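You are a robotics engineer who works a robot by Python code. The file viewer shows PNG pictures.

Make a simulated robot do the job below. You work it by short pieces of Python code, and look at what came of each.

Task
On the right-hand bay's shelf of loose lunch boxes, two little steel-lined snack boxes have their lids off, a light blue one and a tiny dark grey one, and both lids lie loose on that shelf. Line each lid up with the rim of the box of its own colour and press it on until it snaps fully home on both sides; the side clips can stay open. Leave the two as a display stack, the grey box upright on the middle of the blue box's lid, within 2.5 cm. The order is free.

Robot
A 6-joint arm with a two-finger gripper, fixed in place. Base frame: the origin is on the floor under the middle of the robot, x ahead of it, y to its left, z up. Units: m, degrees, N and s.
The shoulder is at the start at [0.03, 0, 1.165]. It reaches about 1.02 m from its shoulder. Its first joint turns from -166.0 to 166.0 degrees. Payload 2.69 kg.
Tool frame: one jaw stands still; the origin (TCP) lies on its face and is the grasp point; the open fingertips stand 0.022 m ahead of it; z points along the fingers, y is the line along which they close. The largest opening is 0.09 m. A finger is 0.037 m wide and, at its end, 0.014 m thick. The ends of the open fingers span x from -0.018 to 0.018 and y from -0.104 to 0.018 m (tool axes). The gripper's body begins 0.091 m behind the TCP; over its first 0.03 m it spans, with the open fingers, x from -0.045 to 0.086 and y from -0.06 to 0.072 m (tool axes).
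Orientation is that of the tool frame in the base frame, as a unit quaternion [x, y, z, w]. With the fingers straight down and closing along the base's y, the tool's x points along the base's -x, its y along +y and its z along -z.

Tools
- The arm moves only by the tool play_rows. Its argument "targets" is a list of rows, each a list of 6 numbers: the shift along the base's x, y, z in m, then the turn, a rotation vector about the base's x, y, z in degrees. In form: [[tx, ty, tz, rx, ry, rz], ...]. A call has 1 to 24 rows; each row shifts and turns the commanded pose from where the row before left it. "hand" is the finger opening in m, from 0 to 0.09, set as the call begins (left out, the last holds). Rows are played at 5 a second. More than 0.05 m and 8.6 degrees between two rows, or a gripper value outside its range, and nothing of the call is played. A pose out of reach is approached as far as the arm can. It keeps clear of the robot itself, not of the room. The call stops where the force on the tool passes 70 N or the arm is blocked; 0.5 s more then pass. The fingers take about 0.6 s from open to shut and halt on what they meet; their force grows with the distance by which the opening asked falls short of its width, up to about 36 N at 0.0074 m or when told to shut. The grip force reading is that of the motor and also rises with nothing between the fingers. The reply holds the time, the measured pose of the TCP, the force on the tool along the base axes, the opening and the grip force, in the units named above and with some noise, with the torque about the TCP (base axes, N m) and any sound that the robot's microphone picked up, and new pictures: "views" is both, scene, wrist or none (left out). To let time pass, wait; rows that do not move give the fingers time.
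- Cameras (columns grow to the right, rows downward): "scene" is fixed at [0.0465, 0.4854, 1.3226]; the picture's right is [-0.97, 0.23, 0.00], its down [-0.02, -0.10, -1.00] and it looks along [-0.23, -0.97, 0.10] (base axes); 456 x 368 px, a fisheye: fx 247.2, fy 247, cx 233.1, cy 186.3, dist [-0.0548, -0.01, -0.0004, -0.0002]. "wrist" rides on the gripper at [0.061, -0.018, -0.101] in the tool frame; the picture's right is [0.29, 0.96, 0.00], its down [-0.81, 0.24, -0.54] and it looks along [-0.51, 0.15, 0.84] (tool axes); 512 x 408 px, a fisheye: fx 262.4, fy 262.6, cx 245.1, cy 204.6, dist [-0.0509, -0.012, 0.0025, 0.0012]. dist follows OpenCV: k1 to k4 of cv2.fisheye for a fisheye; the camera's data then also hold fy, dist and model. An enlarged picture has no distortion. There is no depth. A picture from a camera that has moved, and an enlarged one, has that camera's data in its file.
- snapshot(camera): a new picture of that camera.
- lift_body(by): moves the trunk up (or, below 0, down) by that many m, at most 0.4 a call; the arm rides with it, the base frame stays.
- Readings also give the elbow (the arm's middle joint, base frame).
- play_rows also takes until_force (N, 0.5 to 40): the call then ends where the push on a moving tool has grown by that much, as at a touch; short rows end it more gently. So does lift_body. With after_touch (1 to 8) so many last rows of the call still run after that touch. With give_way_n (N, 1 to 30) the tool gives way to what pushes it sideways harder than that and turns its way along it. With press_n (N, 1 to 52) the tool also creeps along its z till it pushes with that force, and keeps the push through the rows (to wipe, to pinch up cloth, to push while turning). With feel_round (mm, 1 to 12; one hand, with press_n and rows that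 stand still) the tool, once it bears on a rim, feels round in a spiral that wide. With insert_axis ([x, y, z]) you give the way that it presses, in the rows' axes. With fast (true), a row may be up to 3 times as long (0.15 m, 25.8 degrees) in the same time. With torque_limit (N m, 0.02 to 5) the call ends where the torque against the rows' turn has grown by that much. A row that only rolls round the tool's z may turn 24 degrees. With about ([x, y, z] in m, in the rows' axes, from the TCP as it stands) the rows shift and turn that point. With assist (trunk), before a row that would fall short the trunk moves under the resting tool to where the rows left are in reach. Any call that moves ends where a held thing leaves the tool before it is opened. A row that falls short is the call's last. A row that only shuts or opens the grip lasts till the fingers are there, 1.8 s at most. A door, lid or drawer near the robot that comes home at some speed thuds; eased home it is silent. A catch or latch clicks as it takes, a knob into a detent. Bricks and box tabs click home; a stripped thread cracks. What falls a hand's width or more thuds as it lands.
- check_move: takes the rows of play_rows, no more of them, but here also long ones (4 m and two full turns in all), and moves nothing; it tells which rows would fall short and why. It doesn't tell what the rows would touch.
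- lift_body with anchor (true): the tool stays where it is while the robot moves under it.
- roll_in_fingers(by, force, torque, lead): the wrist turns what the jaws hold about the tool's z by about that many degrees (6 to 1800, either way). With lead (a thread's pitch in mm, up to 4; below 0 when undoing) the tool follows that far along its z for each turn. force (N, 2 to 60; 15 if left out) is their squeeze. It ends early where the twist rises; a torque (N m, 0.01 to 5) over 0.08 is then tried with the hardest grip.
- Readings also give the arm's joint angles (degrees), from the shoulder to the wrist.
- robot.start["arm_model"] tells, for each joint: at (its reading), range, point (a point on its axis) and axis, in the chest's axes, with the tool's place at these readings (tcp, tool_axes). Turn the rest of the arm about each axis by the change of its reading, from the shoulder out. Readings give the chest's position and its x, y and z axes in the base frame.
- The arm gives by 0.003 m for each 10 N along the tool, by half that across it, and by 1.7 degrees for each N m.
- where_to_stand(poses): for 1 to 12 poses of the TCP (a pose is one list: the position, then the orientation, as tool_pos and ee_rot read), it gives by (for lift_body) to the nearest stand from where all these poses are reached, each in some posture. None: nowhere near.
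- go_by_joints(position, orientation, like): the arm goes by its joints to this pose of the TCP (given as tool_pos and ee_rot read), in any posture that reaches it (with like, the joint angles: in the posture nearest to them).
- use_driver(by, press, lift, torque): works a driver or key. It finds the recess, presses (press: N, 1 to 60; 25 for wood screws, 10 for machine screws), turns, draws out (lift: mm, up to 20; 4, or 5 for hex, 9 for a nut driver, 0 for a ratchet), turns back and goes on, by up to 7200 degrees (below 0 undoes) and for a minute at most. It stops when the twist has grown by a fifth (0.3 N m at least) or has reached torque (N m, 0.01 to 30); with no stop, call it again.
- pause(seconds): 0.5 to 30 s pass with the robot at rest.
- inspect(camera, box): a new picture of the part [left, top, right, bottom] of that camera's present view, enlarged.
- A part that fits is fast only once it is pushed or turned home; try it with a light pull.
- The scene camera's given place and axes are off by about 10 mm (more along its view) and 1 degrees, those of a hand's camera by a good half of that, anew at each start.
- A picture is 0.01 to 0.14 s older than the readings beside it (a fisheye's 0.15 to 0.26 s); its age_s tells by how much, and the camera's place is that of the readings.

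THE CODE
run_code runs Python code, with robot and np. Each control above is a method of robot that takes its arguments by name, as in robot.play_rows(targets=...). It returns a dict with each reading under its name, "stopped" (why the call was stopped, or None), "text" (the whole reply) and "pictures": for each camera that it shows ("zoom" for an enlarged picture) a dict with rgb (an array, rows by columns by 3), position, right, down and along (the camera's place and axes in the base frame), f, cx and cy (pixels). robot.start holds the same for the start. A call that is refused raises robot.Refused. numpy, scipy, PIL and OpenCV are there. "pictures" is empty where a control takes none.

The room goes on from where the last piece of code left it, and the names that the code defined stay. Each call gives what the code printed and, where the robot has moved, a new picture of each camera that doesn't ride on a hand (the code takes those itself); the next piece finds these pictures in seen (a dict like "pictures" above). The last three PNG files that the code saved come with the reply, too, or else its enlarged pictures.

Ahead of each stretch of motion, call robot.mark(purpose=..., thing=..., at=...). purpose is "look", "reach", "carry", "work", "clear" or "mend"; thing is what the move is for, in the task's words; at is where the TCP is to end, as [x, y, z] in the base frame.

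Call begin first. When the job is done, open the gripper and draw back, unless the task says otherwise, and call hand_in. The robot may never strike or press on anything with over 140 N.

Request:
begin()

```text
The code runs in /workdir/runs/start0.
clock: 0.0
tool_pos: [0.5498, 0.1695, 1.0093]
ee_rot: [0.0, 1.0, -0.002, -0.001]
contact_force: [-1.1, 0.4, 0.0]
wrist_torque: [0.01, -0.02, -0.03]
width: 0.0898
gripper_force: 0.0
joint angles: [-18.2, 32.3, 0.0, 102.5, -0.1, 45.0, 18.2]
elbow: [0.2692, 0.0783, 1.4854]
trunk travel left (down, up): [-0.234, 0.306]
chest position: [0.0032, 0.0018, 1.1644]
chest axes: [[1.0, -0.0002, -0.0031], [0.0002, 1.0, -0.0009], [0.0031, 0.0009, 1.0]]
at 0 s; pictures: scene
```

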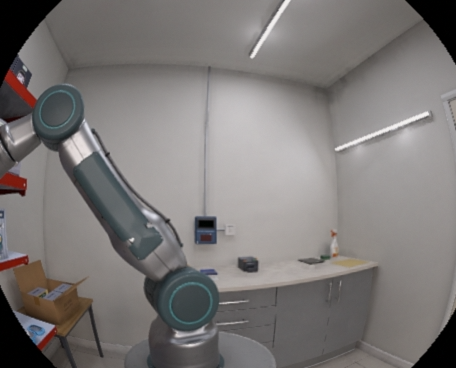

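```python
from PIL import Image
s=robot.start
for k,v in s.items():
    if k not in('pictures',): print(k,v)
r=robot.snapshot(camera='wrist')
p=r['pictures']['wrist']
print({k:v for k,v in p.items() if k!='rgb'})
Image.fromarray(p['rgb']).resize((1024,816),Image.LANCZOS).save('w.png')
r=robot.snapshot(camera='scene')
p=r['pictures']['scene']
print({k:v for k,v in p.items() if k!='rgb'})
Image.fromarray(p['rgb']).resize((1368,1104),Image.LANCZOS).save('s.png')
```

```text
stopped None
text clock: 0.0
tool_pos: [0.5498, 0.1695, 1.0093]
ee_rot: [0.0, 1.0, -0.002, -0.001]
contact_force: [-1.1, 0.4, 0.0]
wrist_torque: [0.01, -0.02, -0.03]
width: 0.0898
gripper_force: 0.0
joint angles: [-18.2, 32.3, 0.0, 102.5, -0.1, 45.0, 18.2]
elbow: [0.2692, 0.0783, 1.4854]
trunk travel left (down, up): [-0.234, 0.306]
chest position: [0.0032, 0.0018, 1.1644]
chest axes: [[1.0, -0.0002, -0.0031], [0.0002, 1.0, -0.0009], [0.0031, 0.0009, 1.0]]
clock 0.0
tool_pos [0.5498, 0.1695, 1.0093]
ee_rot [0.0, 1.0, -0.002, -0.001]
contact_force [-1.1, 0.4, 0.0]
wrist_torque [0.01, -0.02, -0.03]
width 0.0898
gripper_force 0.0
joint angles [-18.2, 32.3, 0.0, 102.5, -0.1, 45.0, 18.2]
elbow [0.2692, 0.0783, 1.4854]
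trunk travel left (down, up) [-0.234, 0.306]
chest position [0.0032, 0.0018, 1.1644]
chest axes [[1.0, -0.0002, -0.0031], [0.0002, 1.0, -0.0009], [0.0031, 0.0009, 1.0]]
arm_model {'at': [-18.17, 32.31, 0.0, 102.54, -0.07, 45.04, 18.23], 'range': [[-164.0, 164.0], [-84.0, 118.0], [0.0, 0.0], [2.0, 147.0], [-164.0, 164.0], [-115.0, 115.0], [-172.0, 172.0]], 'point': [[0.027, -0.0008, -0.1724], [0.0264, -0.001, 0.0008], [0.0879, 0.0192, 0.1038], [0.2632, 0.0767, 0.3232], [0.3706, 0.112, 0.2671], [0.5426, 0.1684, 0.0881], [0.543, 0.1684, 0.0181]], 'axis': [[0.0031, 0.0009, -1.0], [-0.3118, 0.9501, -0.0001], [0.0, 0.0, 0.0], [-0.3118, 0.9501, -0.0001], [0.6757, 0.2216, -0.703], [-0.3126, 0.9499, -0.001], [0.0052, 0.0007, -1.0]], 'slides': [False, False, False, False, False, False, False], 'tcp': [0.5438, 0.1686, -0.1499], 'tool_axes': [[-1.0, 0.0002, -0.0052], [0.0002, 1.0, 0.0007], [0.0052, 0.0007, -1.0]]}
{'position': array([0.4908, 0.151 , 1.1112]), 'right': array([-2.890e-01,  9.573e-01, -8.000e-04]), 'down': array([0.8094, 0.2448, 0.5338]), 'along': array([ 0.5112,  0.1535, -0.8456]), 'f': 262.4, 'cx': 245.1, 'cy': 204.6, 'fy': 262.6, 'dist': array([-0.0509, -0.012 ,  0.0025,  0.0012]), 'model': 'fisheye', 'age_s': 0.204}
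{'position': array([0.0465, 0.4854, 1.3226]), 'right': array([-0.9729,  0.2311,  0.    ]), 'down': array([-0.0227, -0.0957, -0.9951]), 'along': array([-0.23  , -0.9682,  0.0984]), 'f': 247.2, 'cx': 233.1, 'cy': 186.3, 'fy': 247.0, 'dist': array([-0.0548, -0.01  , -0.0004, -0.0002]), 'model': 'fisheye', 'age_s': 0.182}
at 0 s; pictures: w.png, s.png
```

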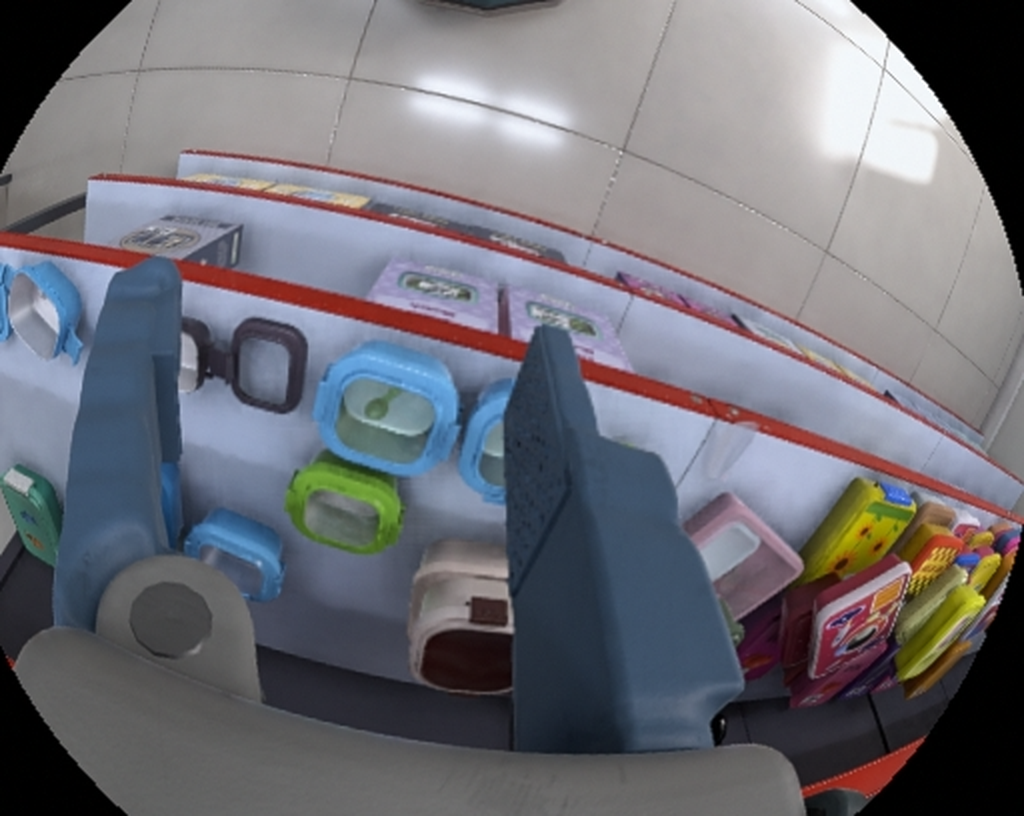

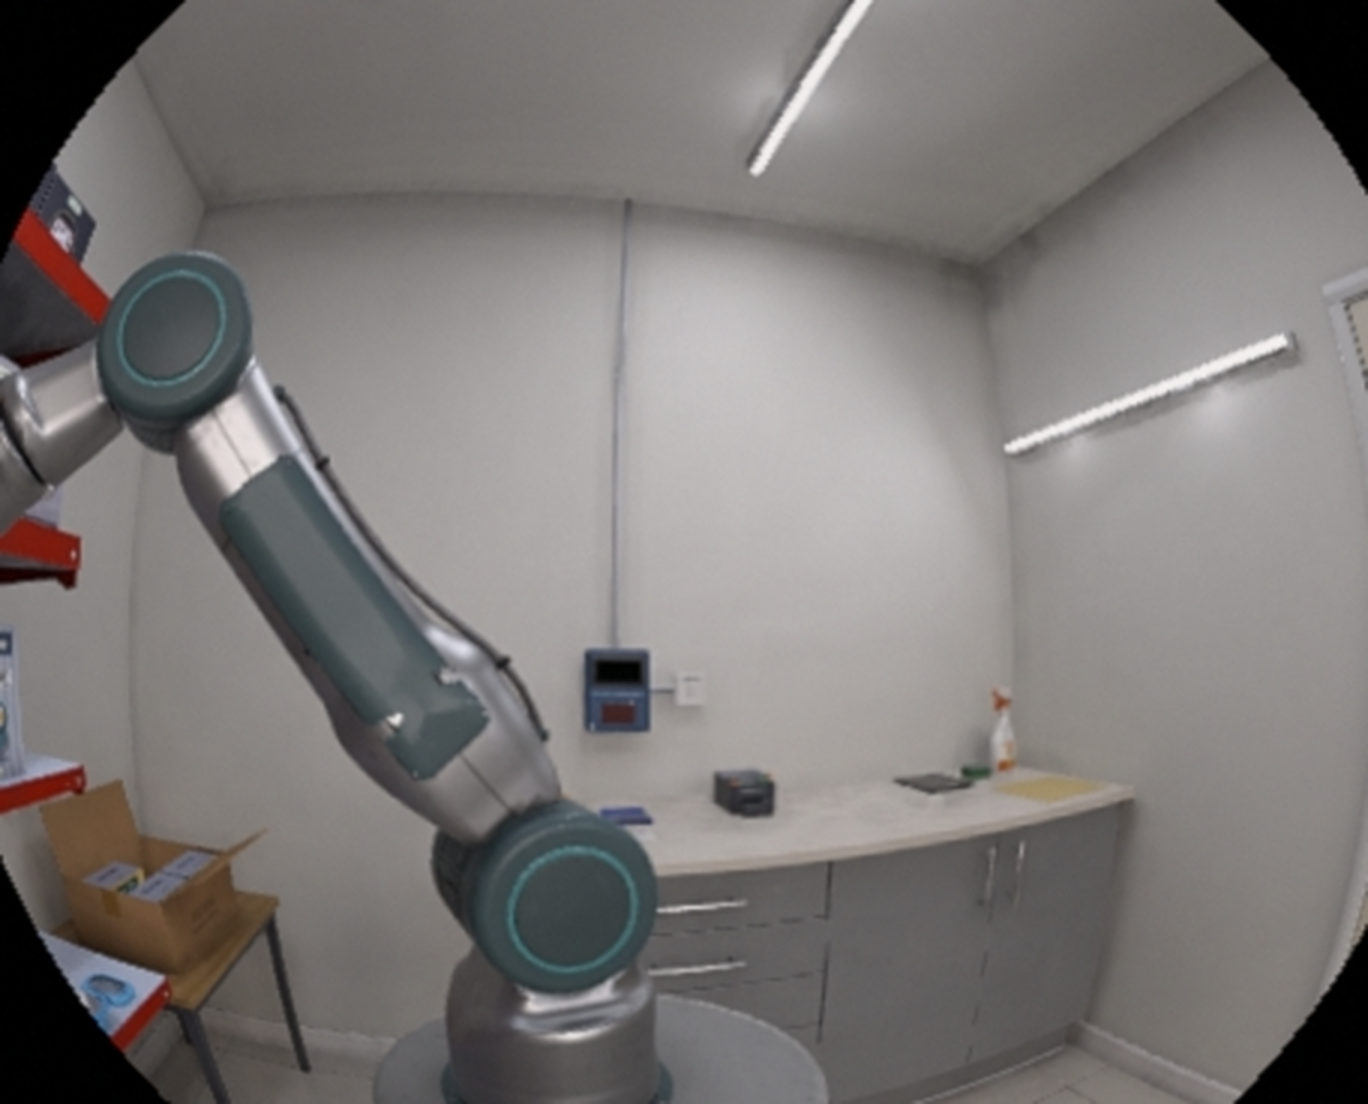

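```python
import cv2
from scipy.spatial.transform import Rotation as Rot
def zoom(cam,box,name):
    r=robot.inspect(camera=cam,box=box)
    p=r['pictures']['zoom']
    print({k:v for k,v in p.items() if k!='rgb'},p['rgb'].shape)
    Image.fromarray(p['rgb']).save(name)
    return p
W0=robot.snapshot(camera='wrist')['pictures']['wrist']
S0=robot.snapshot(camera='scene')['pictures']['scene']
z1=zoom('wrist',[0,100,170,240],'z1.png')
z2=zoom('wrist',[70,150,270,320],'z2.png')
z3=zoom('scene',[0,290,80,360],'z3.png')
```

```text
{'position': array([0.4908, 0.151 , 1.1112]), 'right': array([-2.890e-01,  9.573e-01, -8.000e-04]), 'down': array([0.8094, 0.2448, 0.5338]), 'along': array([ 0.5112,  0.1535, -0.8456]), 'f': 345.9, 'cx': 614.8, 'cy': 348.3, 'age_s': 0.204} (512, 512, 3)
{'position': array([0.4908, 0.151 , 1.1112]), 'right': array([-2.890e-01,  9.573e-01, -8.000e-04]), 'down': array([0.8094, 0.2448, 0.5338]), 'along': array([ 0.5112,  0.1535, -0.8456]), 'f': 501.9, 'cx': 460.1, 'cy': 169.6, 'age_s': 0.204} (512, 512, 3)
{'position': array([0.0465, 0.4854, 1.3226]), 'right': array([-0.9729,  0.2311,  0.    ]), 'down': array([-0.0227, -0.0957, -0.9951]), 'along': array([-0.23  , -0.9682,  0.0984]), 'f': 286.3, 'cx': 613.8, 'cy': -158.2, 'age_s': 0.182} (456, 456, 3)
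at 0 s; pictures: z1.png, z2.png, z3.png
```

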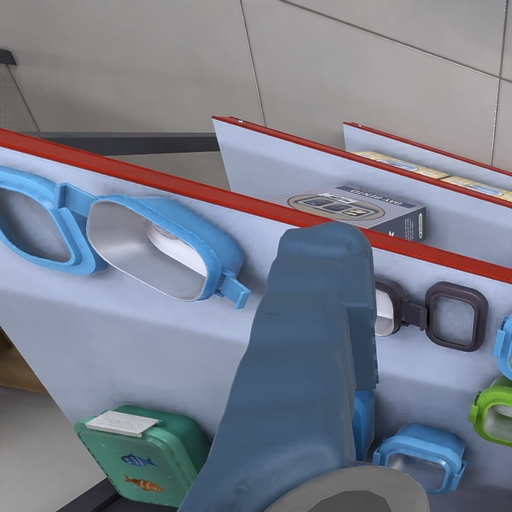

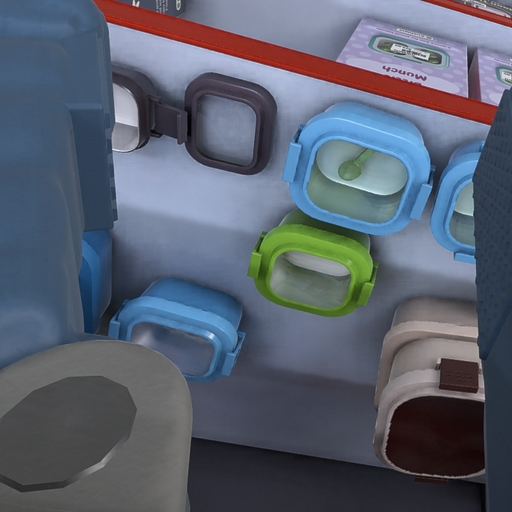

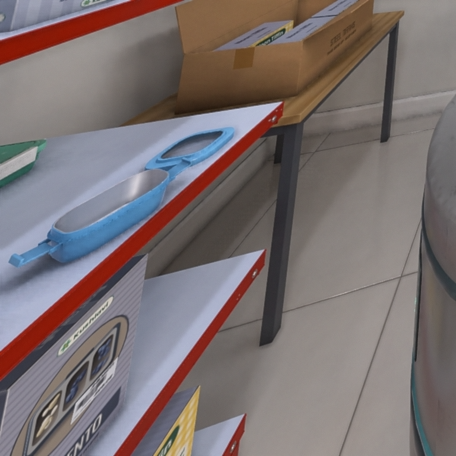

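```python
def ray(p,u,v):
    if p.get('model')=='fisheye':
        K=np.array([[p['f'],0,p['cx']],[0,p['fy'],p['cy']],[0,0,1.]])
        xd=(u-p['cx'])/p['f']; yd=(v-p['cy'])/p['fy']; rd=np.hypot(xd,yd)
        k=p['dist']; th=rd
        for i in range(30):
            f=th*(1+k[0]*th**2+k[1]*th**4+k[2]*th**6+k[3]*th**8)-rd
            df=1+3*k[0]*th**2+5*k[1]*th**4+7*k[2]*th**6+9*k[3]*th**8
            th-=f/df
        d=np.array([np.sin(th)*xd/max(rd,1e-9),np.sin(th)*yd/max(rd,1e-9),np.cos(th)])
    else:
        d=np.array([(u-p['cx'])/p['f'],(v-p['cy'])/p['f'],1.])
    d=d[0]*np.array(p['right'])+d[1]*np.array(p['down'])+d[2]*np.array(p['along'])
    return np.array(p['position']),d/np.linalg.norm(d)
def proj(p,X):
    X=np.asarray(X,float); d=X-np.array(p['position'])
    x=d@p['right']; y=d@p['down']; z=d@p['along']
    if p.get('model')=='fisheye':
        r=np.hypot(x,y); th=np.arctan2(r,z); k=p['dist']
        td=th*(1+k[0]*th**2+k[1]*th**4+k[2]*th**6+k[3]*th**8)
        return np.stack([p['cx']+p['f']*td*x/np.maximum(r,1e-9),p['cy']+p['fy']*td*y/np.maximum(r,1e-9)],-1)
    return np.stack([p['cx']+p['f']*x/z,p['cy']+p['f']*y/z],-1)
def tri(*obs):
    A=np.zeros((3,3));b=np.zeros(3);rs=[]
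    for p,u,v in obs:
        o,d=ray(p,u,v); M=np.eye(3)-np.outer(d,d);A+=M;b+=M@o;rs.append((o,M))
    X=np.linalg.solve(A,b)
    return X.round(4),[round(float(np.linalg.norm(M@(X-o))),4) for o,M in rs]
def onz(p,u,v,z):
    o,d=ray(p,u,v); return (o+d*(z-o[2])/d[2]).round(4)
def onx(p,u,v,x):
    o,d=ray(p,u,v); return (o+d*(x-o[0])/d[0]).round(4)
print('clip end',tri((z1,244,298),(z3,14,260)))
print('lid ctr',tri((z1,30,224),(z3,191,145)))
print('box ctr',tri((z1,146,250),(z3,110,200)))
print('shelf2 corner',tri((z1,212,117),(z3,265,251)))
print('shelf3 corner',tri((z1,343,122),(z3,246,414)))
z4=zoom('scene',[0,150,130,280],'z4.png')
z5=zoom('scene',[0,240,100,340],'z5.png')
```

```text
clip end (array([ 0.7128, -0.1234,  0.8178]), [0.0109, 0.0109])
lid ctr (array([ 0.6952, -0.2926,  0.8055]), [0.0081, 0.0081])
box ctr (array([ 0.6715, -0.1657,  0.837 ]), [0.0111, 0.0111])
shelf2 corner (array([ 0.6605, -0.4516,  0.4472]), [0.0142, 0.0142])
shelf3 corner (array([ 0.6694, -0.4665,  0.1115]), [0.0159, 0.0159])
{'position': array([0.0465, 0.4854, 1.3226]), 'right': array([-0.9729,  0.2311,  0.    ]), 'down': array([-0.0227, -0.0957, -0.9951]), 'along': array([-0.23  , -0.9682,  0.0984]), 'f': 322.1, 'cx': 601.0, 'cy': 147.8, 'age_s': 0.182} (456, 456, 3)
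{'position': array([0.0465, 0.4854, 1.3226]), 'right': array([-0.9729,  0.2311,  0.    ]), 'down': array([-0.0227, -0.0957, -0.9951]), 'along': array([-0.23  , -0.9682,  0.0984]), 'f': 241.0, 'cx': 516.7, 'cy': -61.1, 'age_s': 0.182} (456, 456, 3)
at 0 s; pictures: z4.png, z5.png
```

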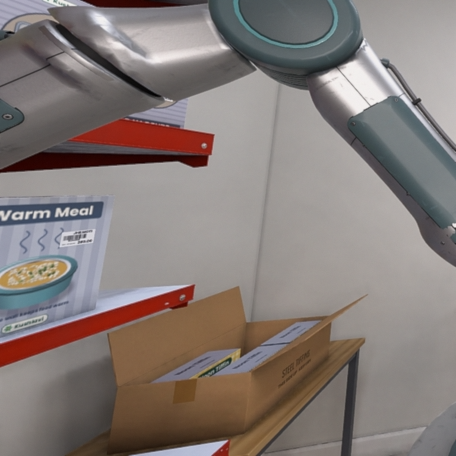

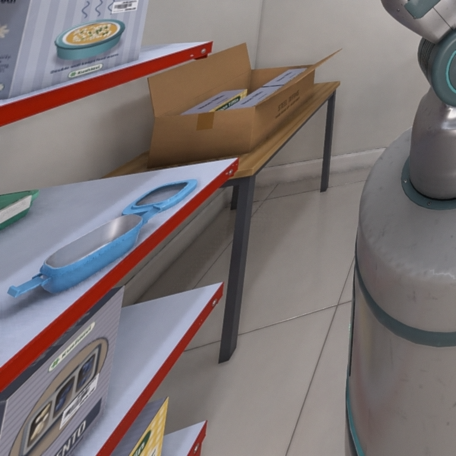

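```python
def ony(p,u,v,y):
    o,d=ray(p,u,v); return (o+d*(y-o[1])/d[1]).round(4)
for y in (-0.43,-0.45,-0.47):
    print(y,'upper2',ony(z4,213,134,y),'upper',ony(z5,212,42,y),ony(z5,212,54,y),'work',ony(z5,238,158,y),'below',ony(z5,223,283,y),ony(z5,207,421,y))
for z in (0.78,0.80,0.82):
    print(z,[onz(z1,*q,z) for q in [(2,144),(280,219),(505,285)]],[onz(z2,*q,z) for q in [(105,23),(490,123)]])
def ortho(p,x0,x1,y0,y1,z,res=0.0005):
    # picture: up = +x, left = +y
    xs=np.arange(x1,x0,-res); ys=np.arange(y1,y0,-res)
    X,Y=np.meshgrid(xs,ys,indexing='ij')
    uv=proj(p,np.stack([X,Y,np.full_like(X,z)],-1)).astype(np.float32)
    return cv2.remap(p['rgb'],uv[...,0],uv[...,1],cv2.INTER_CUBIC)
def grid(im,x1,y1,res,step=0.05):
    im=im.copy();H,W=im.shape[:2]
    x=np.floor(x1/step)*step
    while (x1-x)/res<H:
        r=int(round((x1-x)/res)); cv2.line(im,(0,r),(W,r),(255,255,0),1); cv2.putText(im,'%.2f'%x,(2,r-2),0,0.4,(255,255,0),1); x-=step
    y=np.floor(y1/step)*step
    while (y1-y)/res<W:
        c=int(round((y1-y)/res)); cv2.line(im,(c,0),(c,H),(255,255,0),1); cv2.putText(im,'%.2f'%y,(c+2,12),0,0.4,(255,255,0),1); y-=step
    return im
im=grid(ortho(W0,0.55,1.15,-0.45,0.5,0.81,0.0008),1.15,0.5,0.0008,0.1)
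Image.fromarray(im).save('o.png')
print(ray(W0,440,388),ray(W0,458,372))
print(onx(W0,405,398,0.72),onx(W0,458,372,0.72))
```

```text
-0.43 upper2 [ 0.7412 -0.43    1.4265] upper [ 0.7431 -0.43    1.0924] [ 0.7398 -0.43    1.0585] work [ 0.6518 -0.43    0.7645] below [ 0.6561 -0.43    0.4495] [ 0.6591 -0.43    0.1335]
-0.45 upper2 [ 0.7564 -0.45    1.4288] upper [ 0.7584 -0.45    1.0873] [ 0.755  -0.45    1.0527] work [ 0.665  -0.45    0.7523] below [ 0.6694 -0.45    0.4304] [ 0.6725 -0.45    0.1075]
-0.47 upper2 [ 0.7716 -0.47    1.431 ] upper [ 0.7736 -0.47    1.0823] [ 0.7701 -0.47    1.0469] work [ 0.6782 -0.47    0.7401] below [ 0.6827 -0.47    0.4114] [ 0.6859 -0.47    0.0815]
0.78 [array([ 0.6465, -0.3309,  0.78  ]), array([ 0.6457, -0.1232,  0.78  ]), array([0.6505, 0.0825, 0.78  ])] [array([ 0.6494, -0.046 ,  0.78  ]), array([0.6458, 0.2205, 0.78  ])]
0.8 [array([ 0.6371, -0.3018,  0.8   ]), array([ 0.6363, -0.1066,  0.8   ]), array([0.6409, 0.0866, 0.8   ])] [array([ 0.6398, -0.0341,  0.8   ]), array([0.6364, 0.2163, 0.8   ])]
0.82 [array([ 0.6277, -0.2727,  0.82  ]), array([ 0.627 , -0.0901,  0.82  ]), array([0.6312, 0.0907, 0.82  ])] [array([ 0.6302, -0.0222,  0.82  ]), array([0.627 , 0.2121, 0.82  ])]
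(array([0.4908, 0.151 , 1.1112]), array([ 0.53882427,  0.84031535, -0.05948552])) (array([0.4908, 0.151 , 1.1112]), array([ 0.47021562,  0.87916577, -0.07723224]))
[0.72   0.4225 1.0777] [0.72   0.5795 1.0736]
at 0 s; pictures: o.png
```

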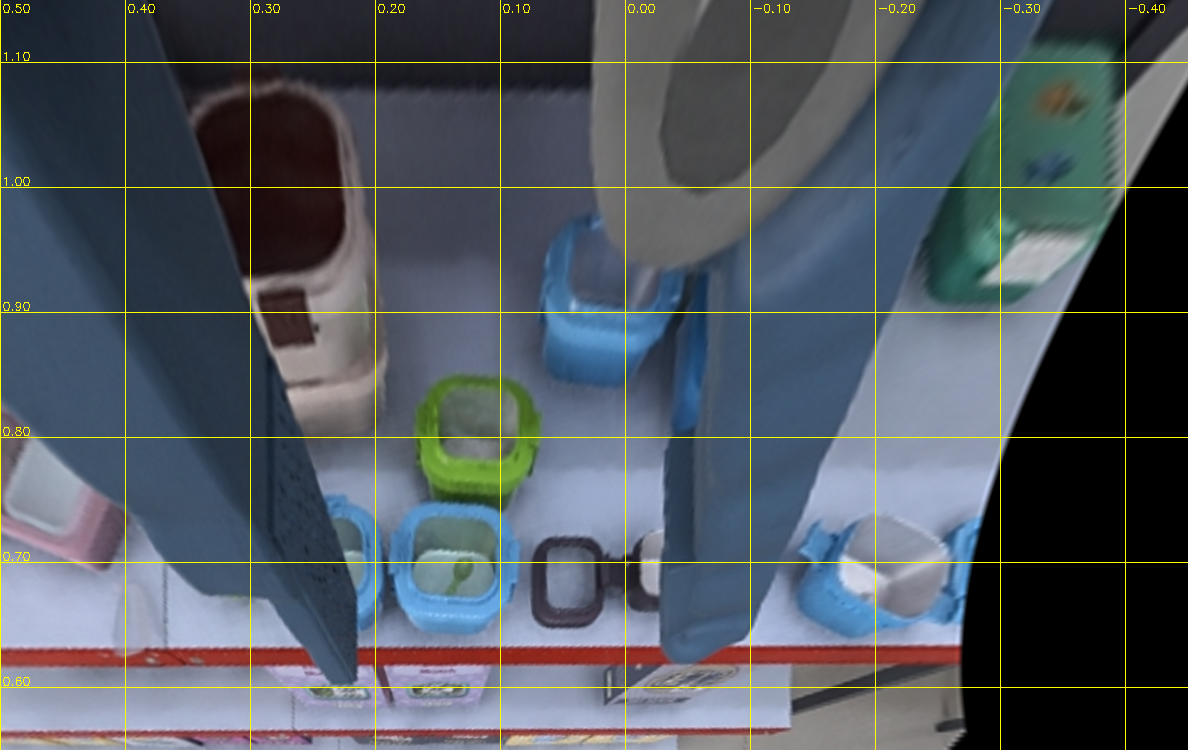

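```python
st={'r':robot.start}
def cur():
    r=st['r']; return np.array(r['tool_pos']),Rot.from_quat(r['ee_rot'])
def show(r):
    print('stopped',r['stopped'],'| pos',r['tool_pos'],'rot',r['ee_rot'],'F',r['contact_force'],'T',r['wrist_torque'],'w',r['width'],'gf',r['gripper_force'],'J',r['joint angles'])
    for l in r['text'].split('\n'):
        if not l.startswith(('clock','tool_pos','ee_rot','contact_force','wrist_torque','width','gripper_force','joint angles','elbow','trunk','chest')): print('  >',l)
RD=Rot.from_quat([0,1,0,0])
st['cp']=np.array([0.55,0.17,1.01]); st['cR']=RD
def seg(p0,R0,p1,R1,step=0.035,ang=7.0,ease=True):
    d=np.array(p1)-p0; rv=(R1*R0.inv()).as_rotvec(degrees=True)
    n=max(1,int(np.ceil(max(np.linalg.norm(d)/step,np.linalg.norm(rv)/ang))))
    w=np.ones(n)
    if ease and n>=2:
        w=np.ones(n+1); w[0]=w[-1]=0.5
    w/=w.sum()
    return [list(map(float,np.r_[d*a,rv*a])) for a in w]
def play(rows,**kw):
    r=robot.play_rows(targets=rows,**kw); st['r']=r
    if r['stopped'] is None and not any(k in kw for k in('press_n','give_way_n','about')):
        for q in rows:
            st['cp']=st['cp']+np.array(q[:3]); st['cR']=Rot.from_rotvec(q[3:],degrees=True)*st['cR']
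    else:
        st['cp'],st['cR']=cur()
    show(r); return r
def move(p,R=None,step=0.035,ang=7.0,**kw):
    R=st['cR'] if R is None else R
    return play(seg(st['cp'],st['cR'],p,R,step,ang),**kw)
def wsnap(name='w.png'):
    p=robot.snapshot(camera='wrist')['pictures']['wrist']
    Image.fromarray(p['rgb']).resize((1024,816),Image.LANCZOS).save(name); return p
def zoomat(cam,ref,X,half,name):
    u,v=proj(ref,X); H,W=ref['rgb'].shape[:2]
    b=[int(max(0,u-half)),int(max(0,v-half)),int(min(W,u+half)),int(min(H,v+half))]
    p=robot.inspect(camera=cam,box=b)['pictures']['zoom']
    Image.fromarray(p['rgb']).resize((p['rgb'].shape[1]*2,p['rgb'].shape[0]*2),Image.LANCZOS).save(name); return p
robot.mark(purpose='reach',thing='light blue lid',at=[0.61,0.03,0.96])
r=move([0.61,0.03,0.96],RD)
import time; time.sleep(0.4)
W1=wsnap()
g1=zoomat('wrist',W1,[0.70,0.0,0.78],65,'z1.png')
```

```text
stopped None | pos [0.6086, 0.0301, 0.9616] rot [0.0, 1.0, -0.002, -0.001] F [-0.4, -0.4, 0.8] T [-0.01, 0.0, 0.03] w 0.0898 gf 0.1 J [-2.9, 40.2, 0.0, 96.8, -0.1, 42.9, 3.0]
  > joints allow a turn about the tool's z of: [170.0, -170.0]
at 2 s; pictures: scene, w.png, z1.png
```

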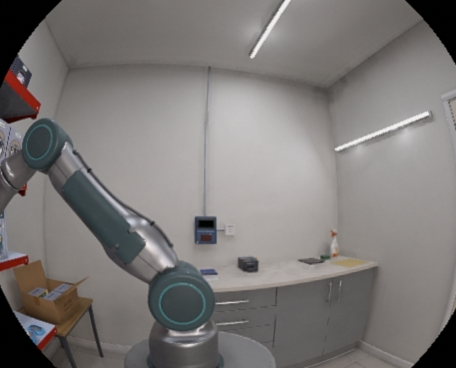

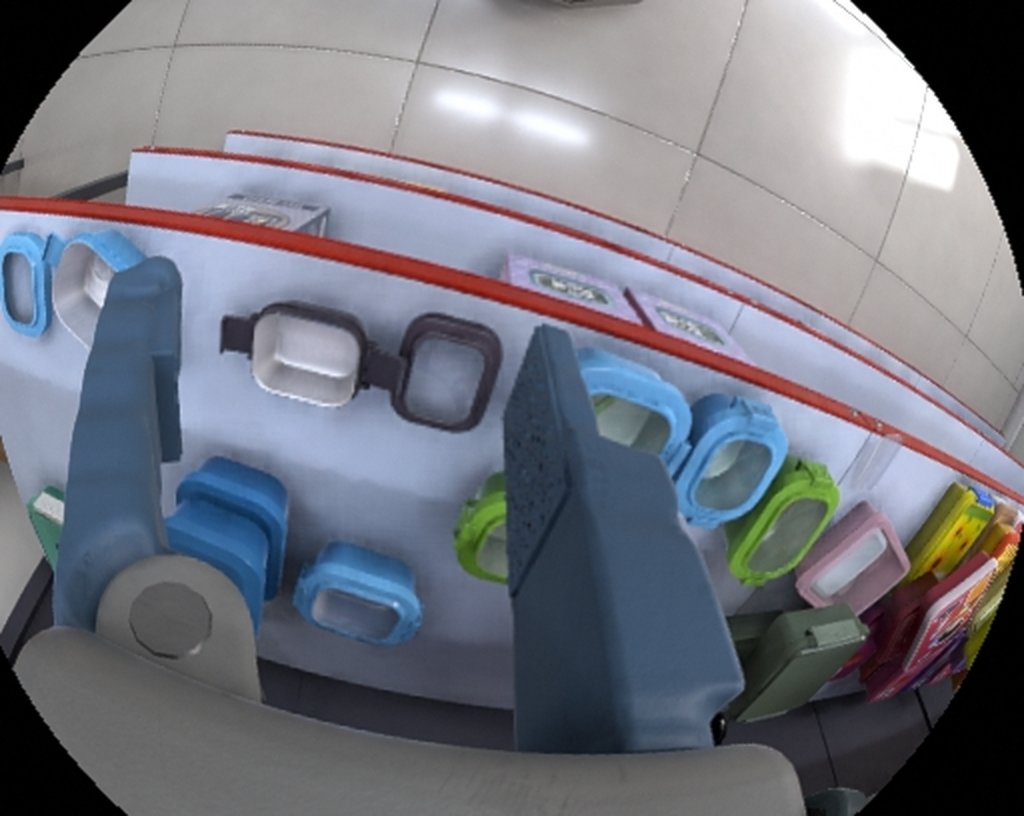

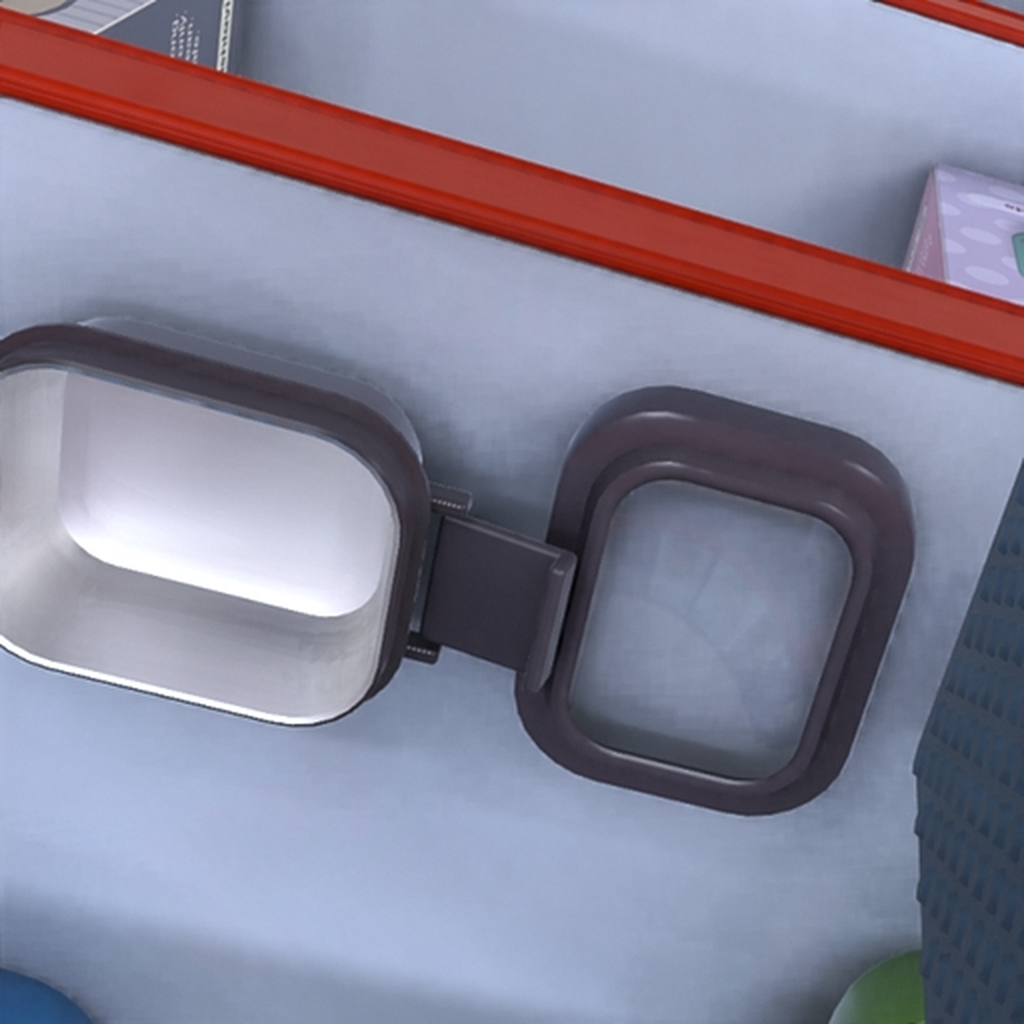

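```python
def h(p,u,v): return (p,(u+0.5)/2-0.5,(v+0.5)/2-0.5)
print('lid win ctr',tri((z2,226,130),h(g1,712,628)))
print('clip tip a',tri((z2,185,112),h(g1,570,552)))
print('clip tip b',tri((z2,179,143),h(g1,533,690)))
print('shelf2 corner',tri((z1,212,117),(W1,133/2,150/2)))
print('shelf3 corner',tri((z1,343,122),(W1,227/2,131/2)))
g1b=zoomat('wrist',W1,[0.70,-0.025,0.80],48,'z1.png')
g1c=zoomat('wrist',W1,[0.70,0.04,0.78],43,'z2.png')
p=robot.inspect(camera='wrist',box=[0,100,85,185])['pictures']['zoom']; b1=p
Image.fromarray(p['rgb']).resize((1024,1024),Image.LANCZOS).save('z3.png')
```

```text
lid win ctr (array([0.7164, 0.0296, 0.7662]), [0.0006, 0.0006])
clip tip a (array([0.7057, 0.0016, 0.772 ]), [0.0008, 0.0008])
clip tip b (array([0.7297, 0.001 , 0.7799]), [0.0001, 0.0001])
shelf2 corner (array([ 0.6602, -0.4725,  0.4455]), [0.0004, 0.0004])
shelf3 corner (array([ 0.6658, -0.4881,  0.1061]), [0.0008, 0.0008])
at 2 s; pictures: z1.png, z2.png, z3.png
```

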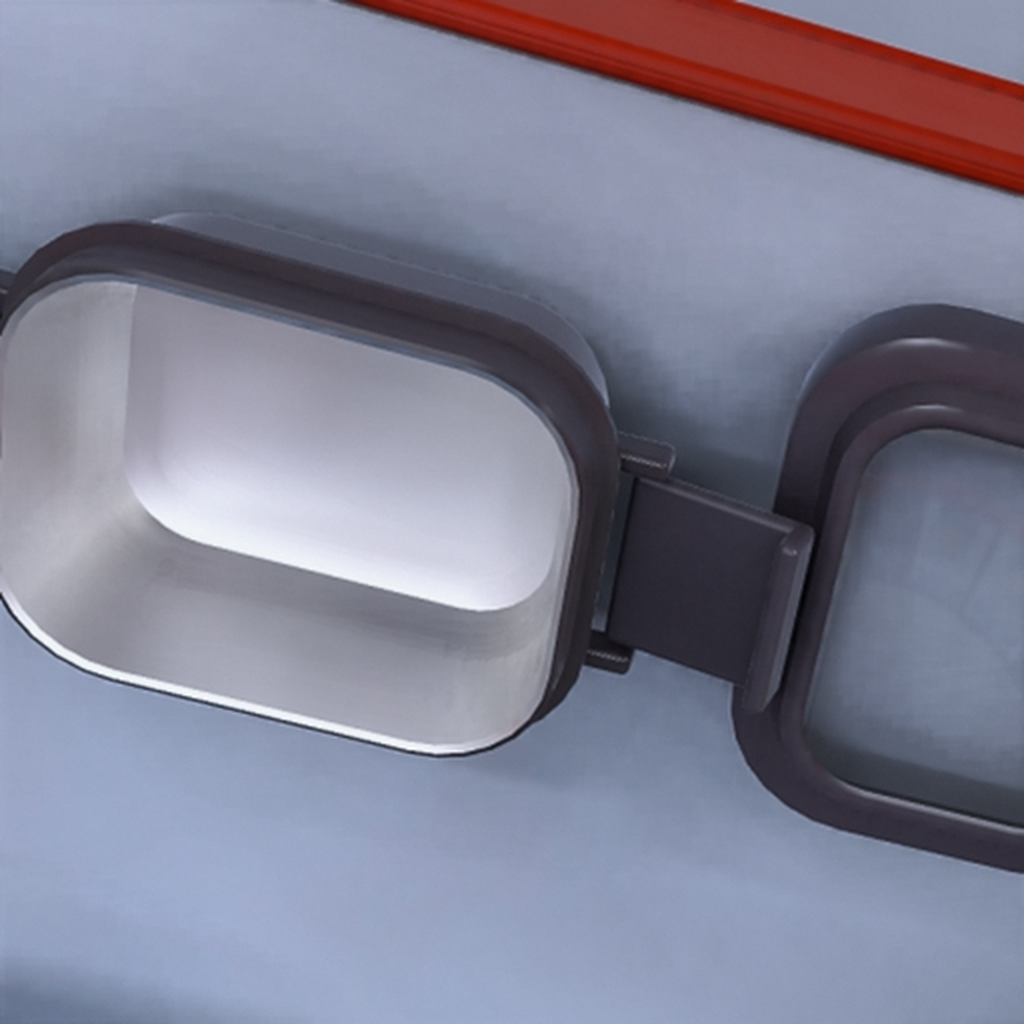

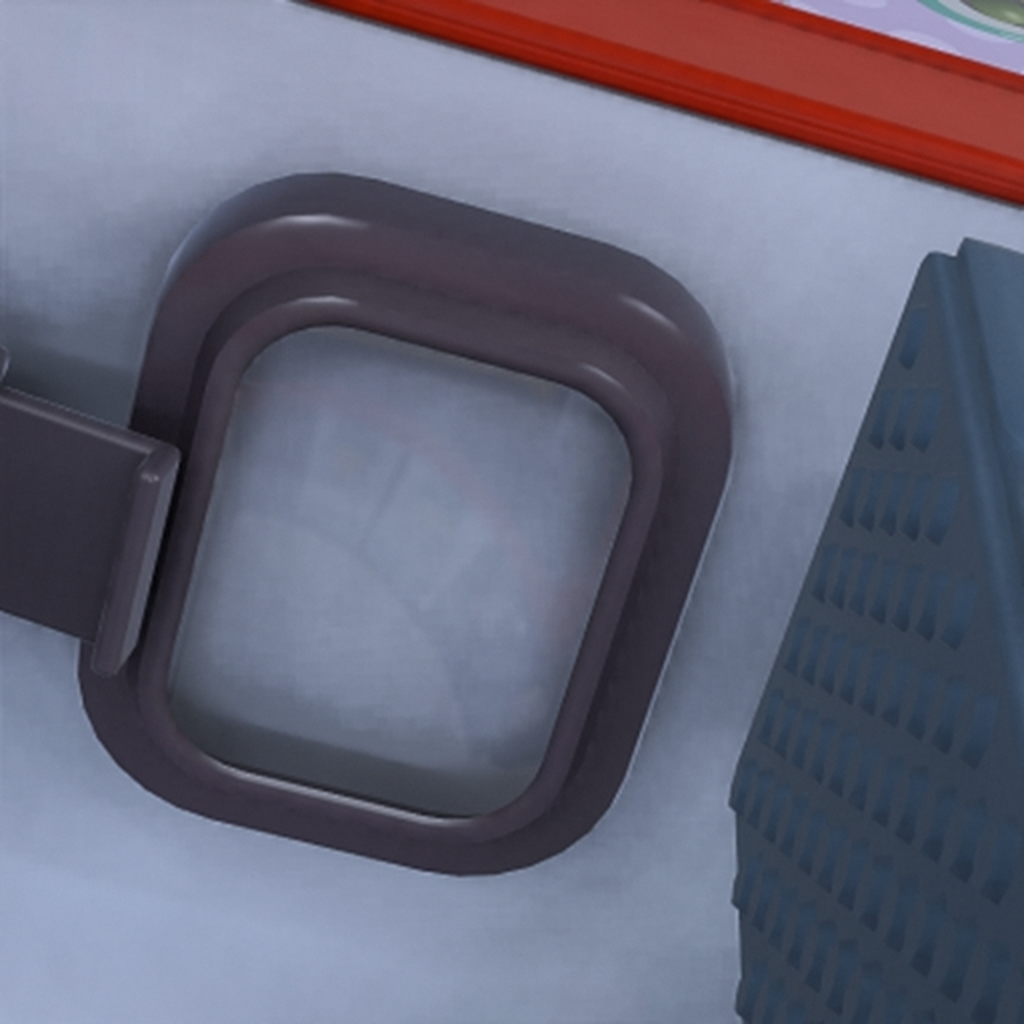

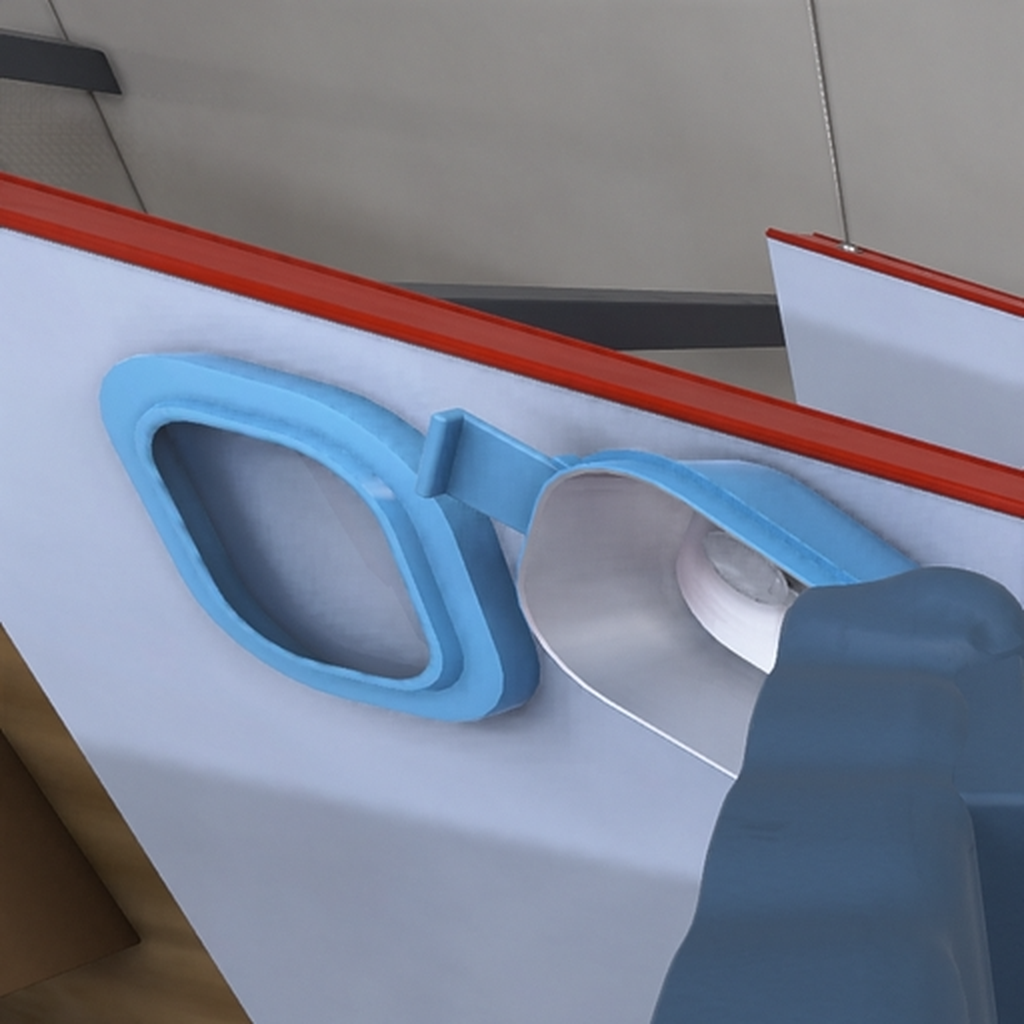

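```python
im=grid(ortho(b1,0.62,0.84,-0.45,-0.15,0.768,0.0003),0.84,-0.15,0.0003,0.02)
Image.fromarray(im).save('o1.png')
im=grid(ortho(z1,0.62,0.84,-0.40,-0.10,0.80,0.0003),0.84,-0.10,0.0003,0.02)
Image.fromarray(im).save('o2.png')
im=grid(ortho(g1,0.64,0.80,-0.10,0.10,0.766,0.0002),0.80,0.10,0.0002,0.02)
Image.fromarray(im).save('o3.png')
print(tri((z1,66,183),h(b1,462,410)))
```

```text
(array([ 0.665 , -0.2948,  0.781 ]), [0.0011, 0.0011])
at 2 s; pictures: o1.png, o2.png, o3.png
```

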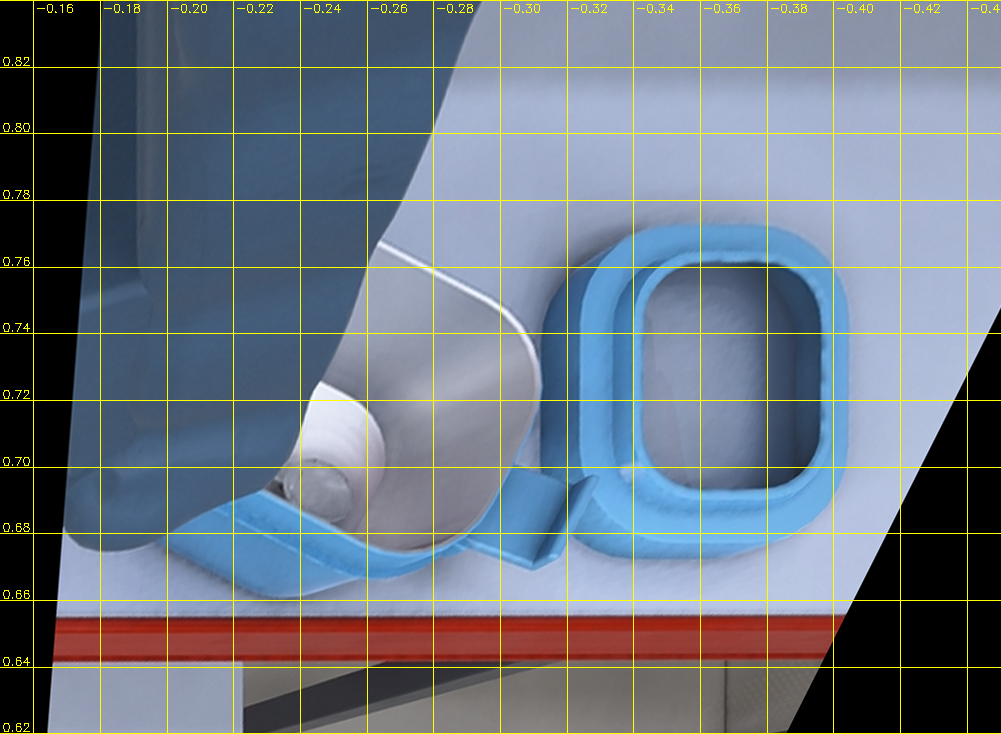

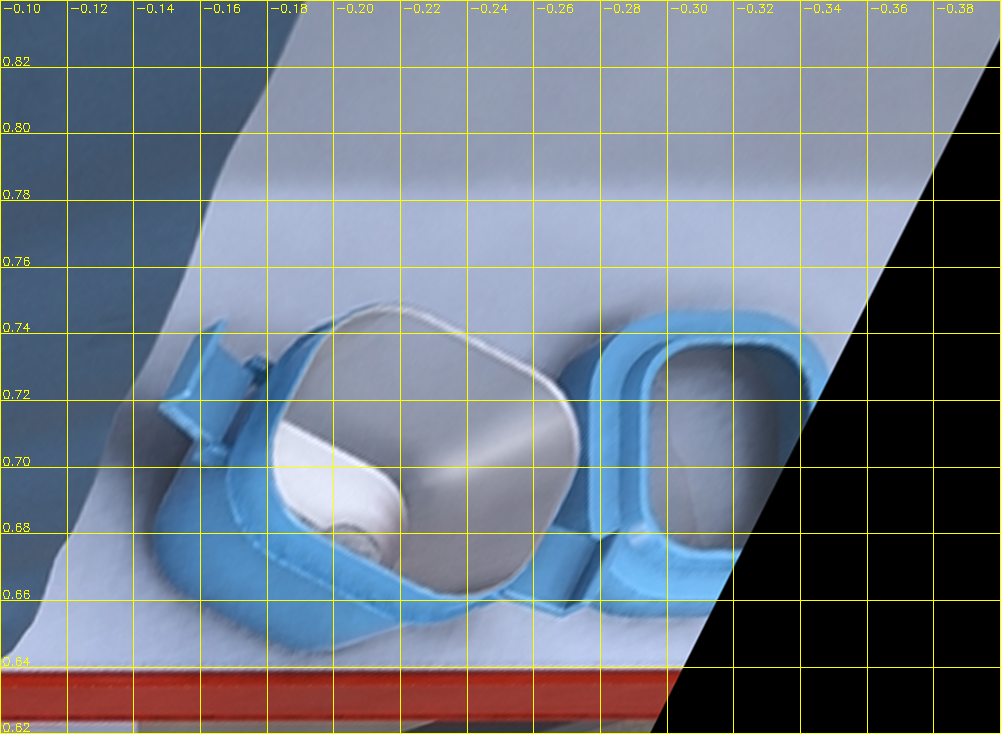

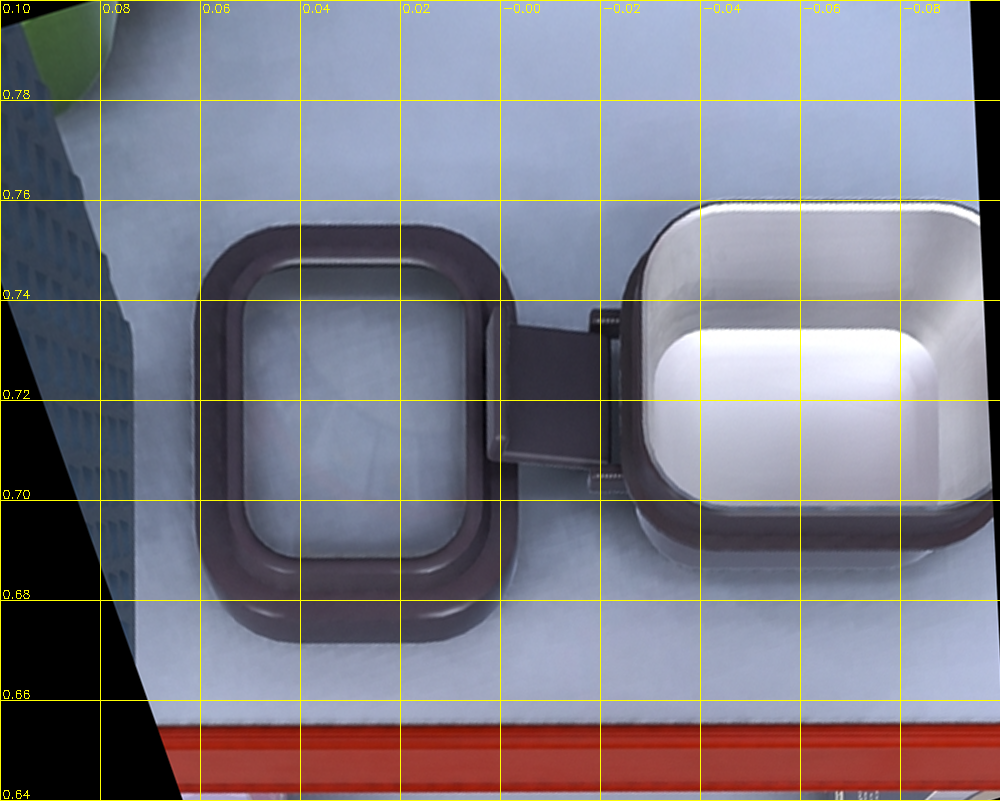

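```python
def zbox(box,name,cam='wrist'):
    p=robot.inspect(camera=cam,box=box)['pictures']['zoom']
    Image.fromarray(p['rgb']).resize((p['rgb'].shape[1]*2,p['rgb'].shape[0]*2),Image.LANCZOS).save(name); return p
def totool(p,pose=None):
    t,R=pose or cur(); q=dict(p); Ri=R.inv()
    q['position']=Ri.apply(np.array(p['position'])-t)
    for k in('right','down','along'): q[k]=Ri.apply(p[k])
    return q
f1=totool(zbox([0,115,200,345],'z1.png'))
f2=totool(zbox([215,150,385,320],'z2.png'))
T1=totool(W1); print(T1['position'],T1['right'],T1['down'],T1['along'])
for nm,q in dict(fixtip=(542,325),fixtip2=(570,335),fixmid=(504,410),fixlow=(513,597),fixr=(566,485)).items():
    print(nm,ony(T1,q[0]/2,q[1]/2,0),onx(T1,q[0]/2,q[1]/2,0.0),onz(T1,q[0]/2,q[1]/2,0.022))
for nm,q in dict(mtip=(160,257),mtip2=(181,275),m3=(181,350),m4=(181,458),piv=(170,620)).items():
    print(nm,[onx(T1,q[0]/2,q[1]/2,x) for x in (-0.018,0,0.018,0.03)],onz(T1,q[0]/2,q[1]/2,0.022))
```

```text
[ 0.0595018  -0.0210036  -0.10079799] [ 0.28880345  0.9573931  -0.00335198] [-0.80822861  0.24185722 -0.53698924] [-0.51328875  0.1577775   0.84355076]
fixtip [ 0.0249  0.     -0.0096] [0.     0.0151 0.056 ] [0.0129 0.0073 0.022 ]
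fixtip2 [ 0.0322  0.     -0.0295] [0.     0.0248 0.0545] [0.0125 0.0152 0.022 ]
fixmid [ 0.0014  0.     -0.0043] [ 0.      0.0005 -0.0019] [-0.0144  0.0057  0.022 ]
fixlow [ 0.0018  0.     -0.0548] [-0.      0.0006 -0.0534] [-0.0946  0.0351  0.022 ]
fixr [ 0.0224  0.     -0.0527] [-0.      0.0127 -0.0236] [-0.0352  0.0326  0.022 ]
mtip [array([-0.018 , -0.139 ,  0.0793]), array([ 0.    , -0.1116,  0.0375]), array([ 0.018 , -0.0842, -0.0044]), array([ 0.03  , -0.0659, -0.0322])] [ 0.0067 -0.1015  0.022 ]
mtip2 [array([-0.018 , -0.1193,  0.0661]), array([ 0.    , -0.0965,  0.0273]), array([ 0.018 , -0.0736, -0.0114]), array([ 0.03  , -0.0584, -0.0373])] [ 0.0025 -0.0933  0.022 ]
m3 [array([-0.018 , -0.0894,  0.0165]), array([ 0.    , -0.0735, -0.0108]), array([ 0.018 , -0.0576, -0.038 ]), array([ 0.03  , -0.047 , -0.0562])] [-0.0217 -0.0926  0.022 ]
m4 [array([-0.018 , -0.0671, -0.0245]), array([-0.    , -0.0564, -0.0422]), array([ 0.018 , -0.0457, -0.0599]), array([ 0.03  , -0.0385, -0.0718])] [-0.0652 -0.0951  0.022 ]
piv [array([-0.018 , -0.0524, -0.0627]), array([ 0.    , -0.0451, -0.0716]), array([ 0.018 , -0.0378, -0.0804]), array([ 0.03  , -0.033 , -0.0863])] [-0.1905 -0.1224  0.022 ]
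at 2 s; pictures: z1.png, z2.png
```

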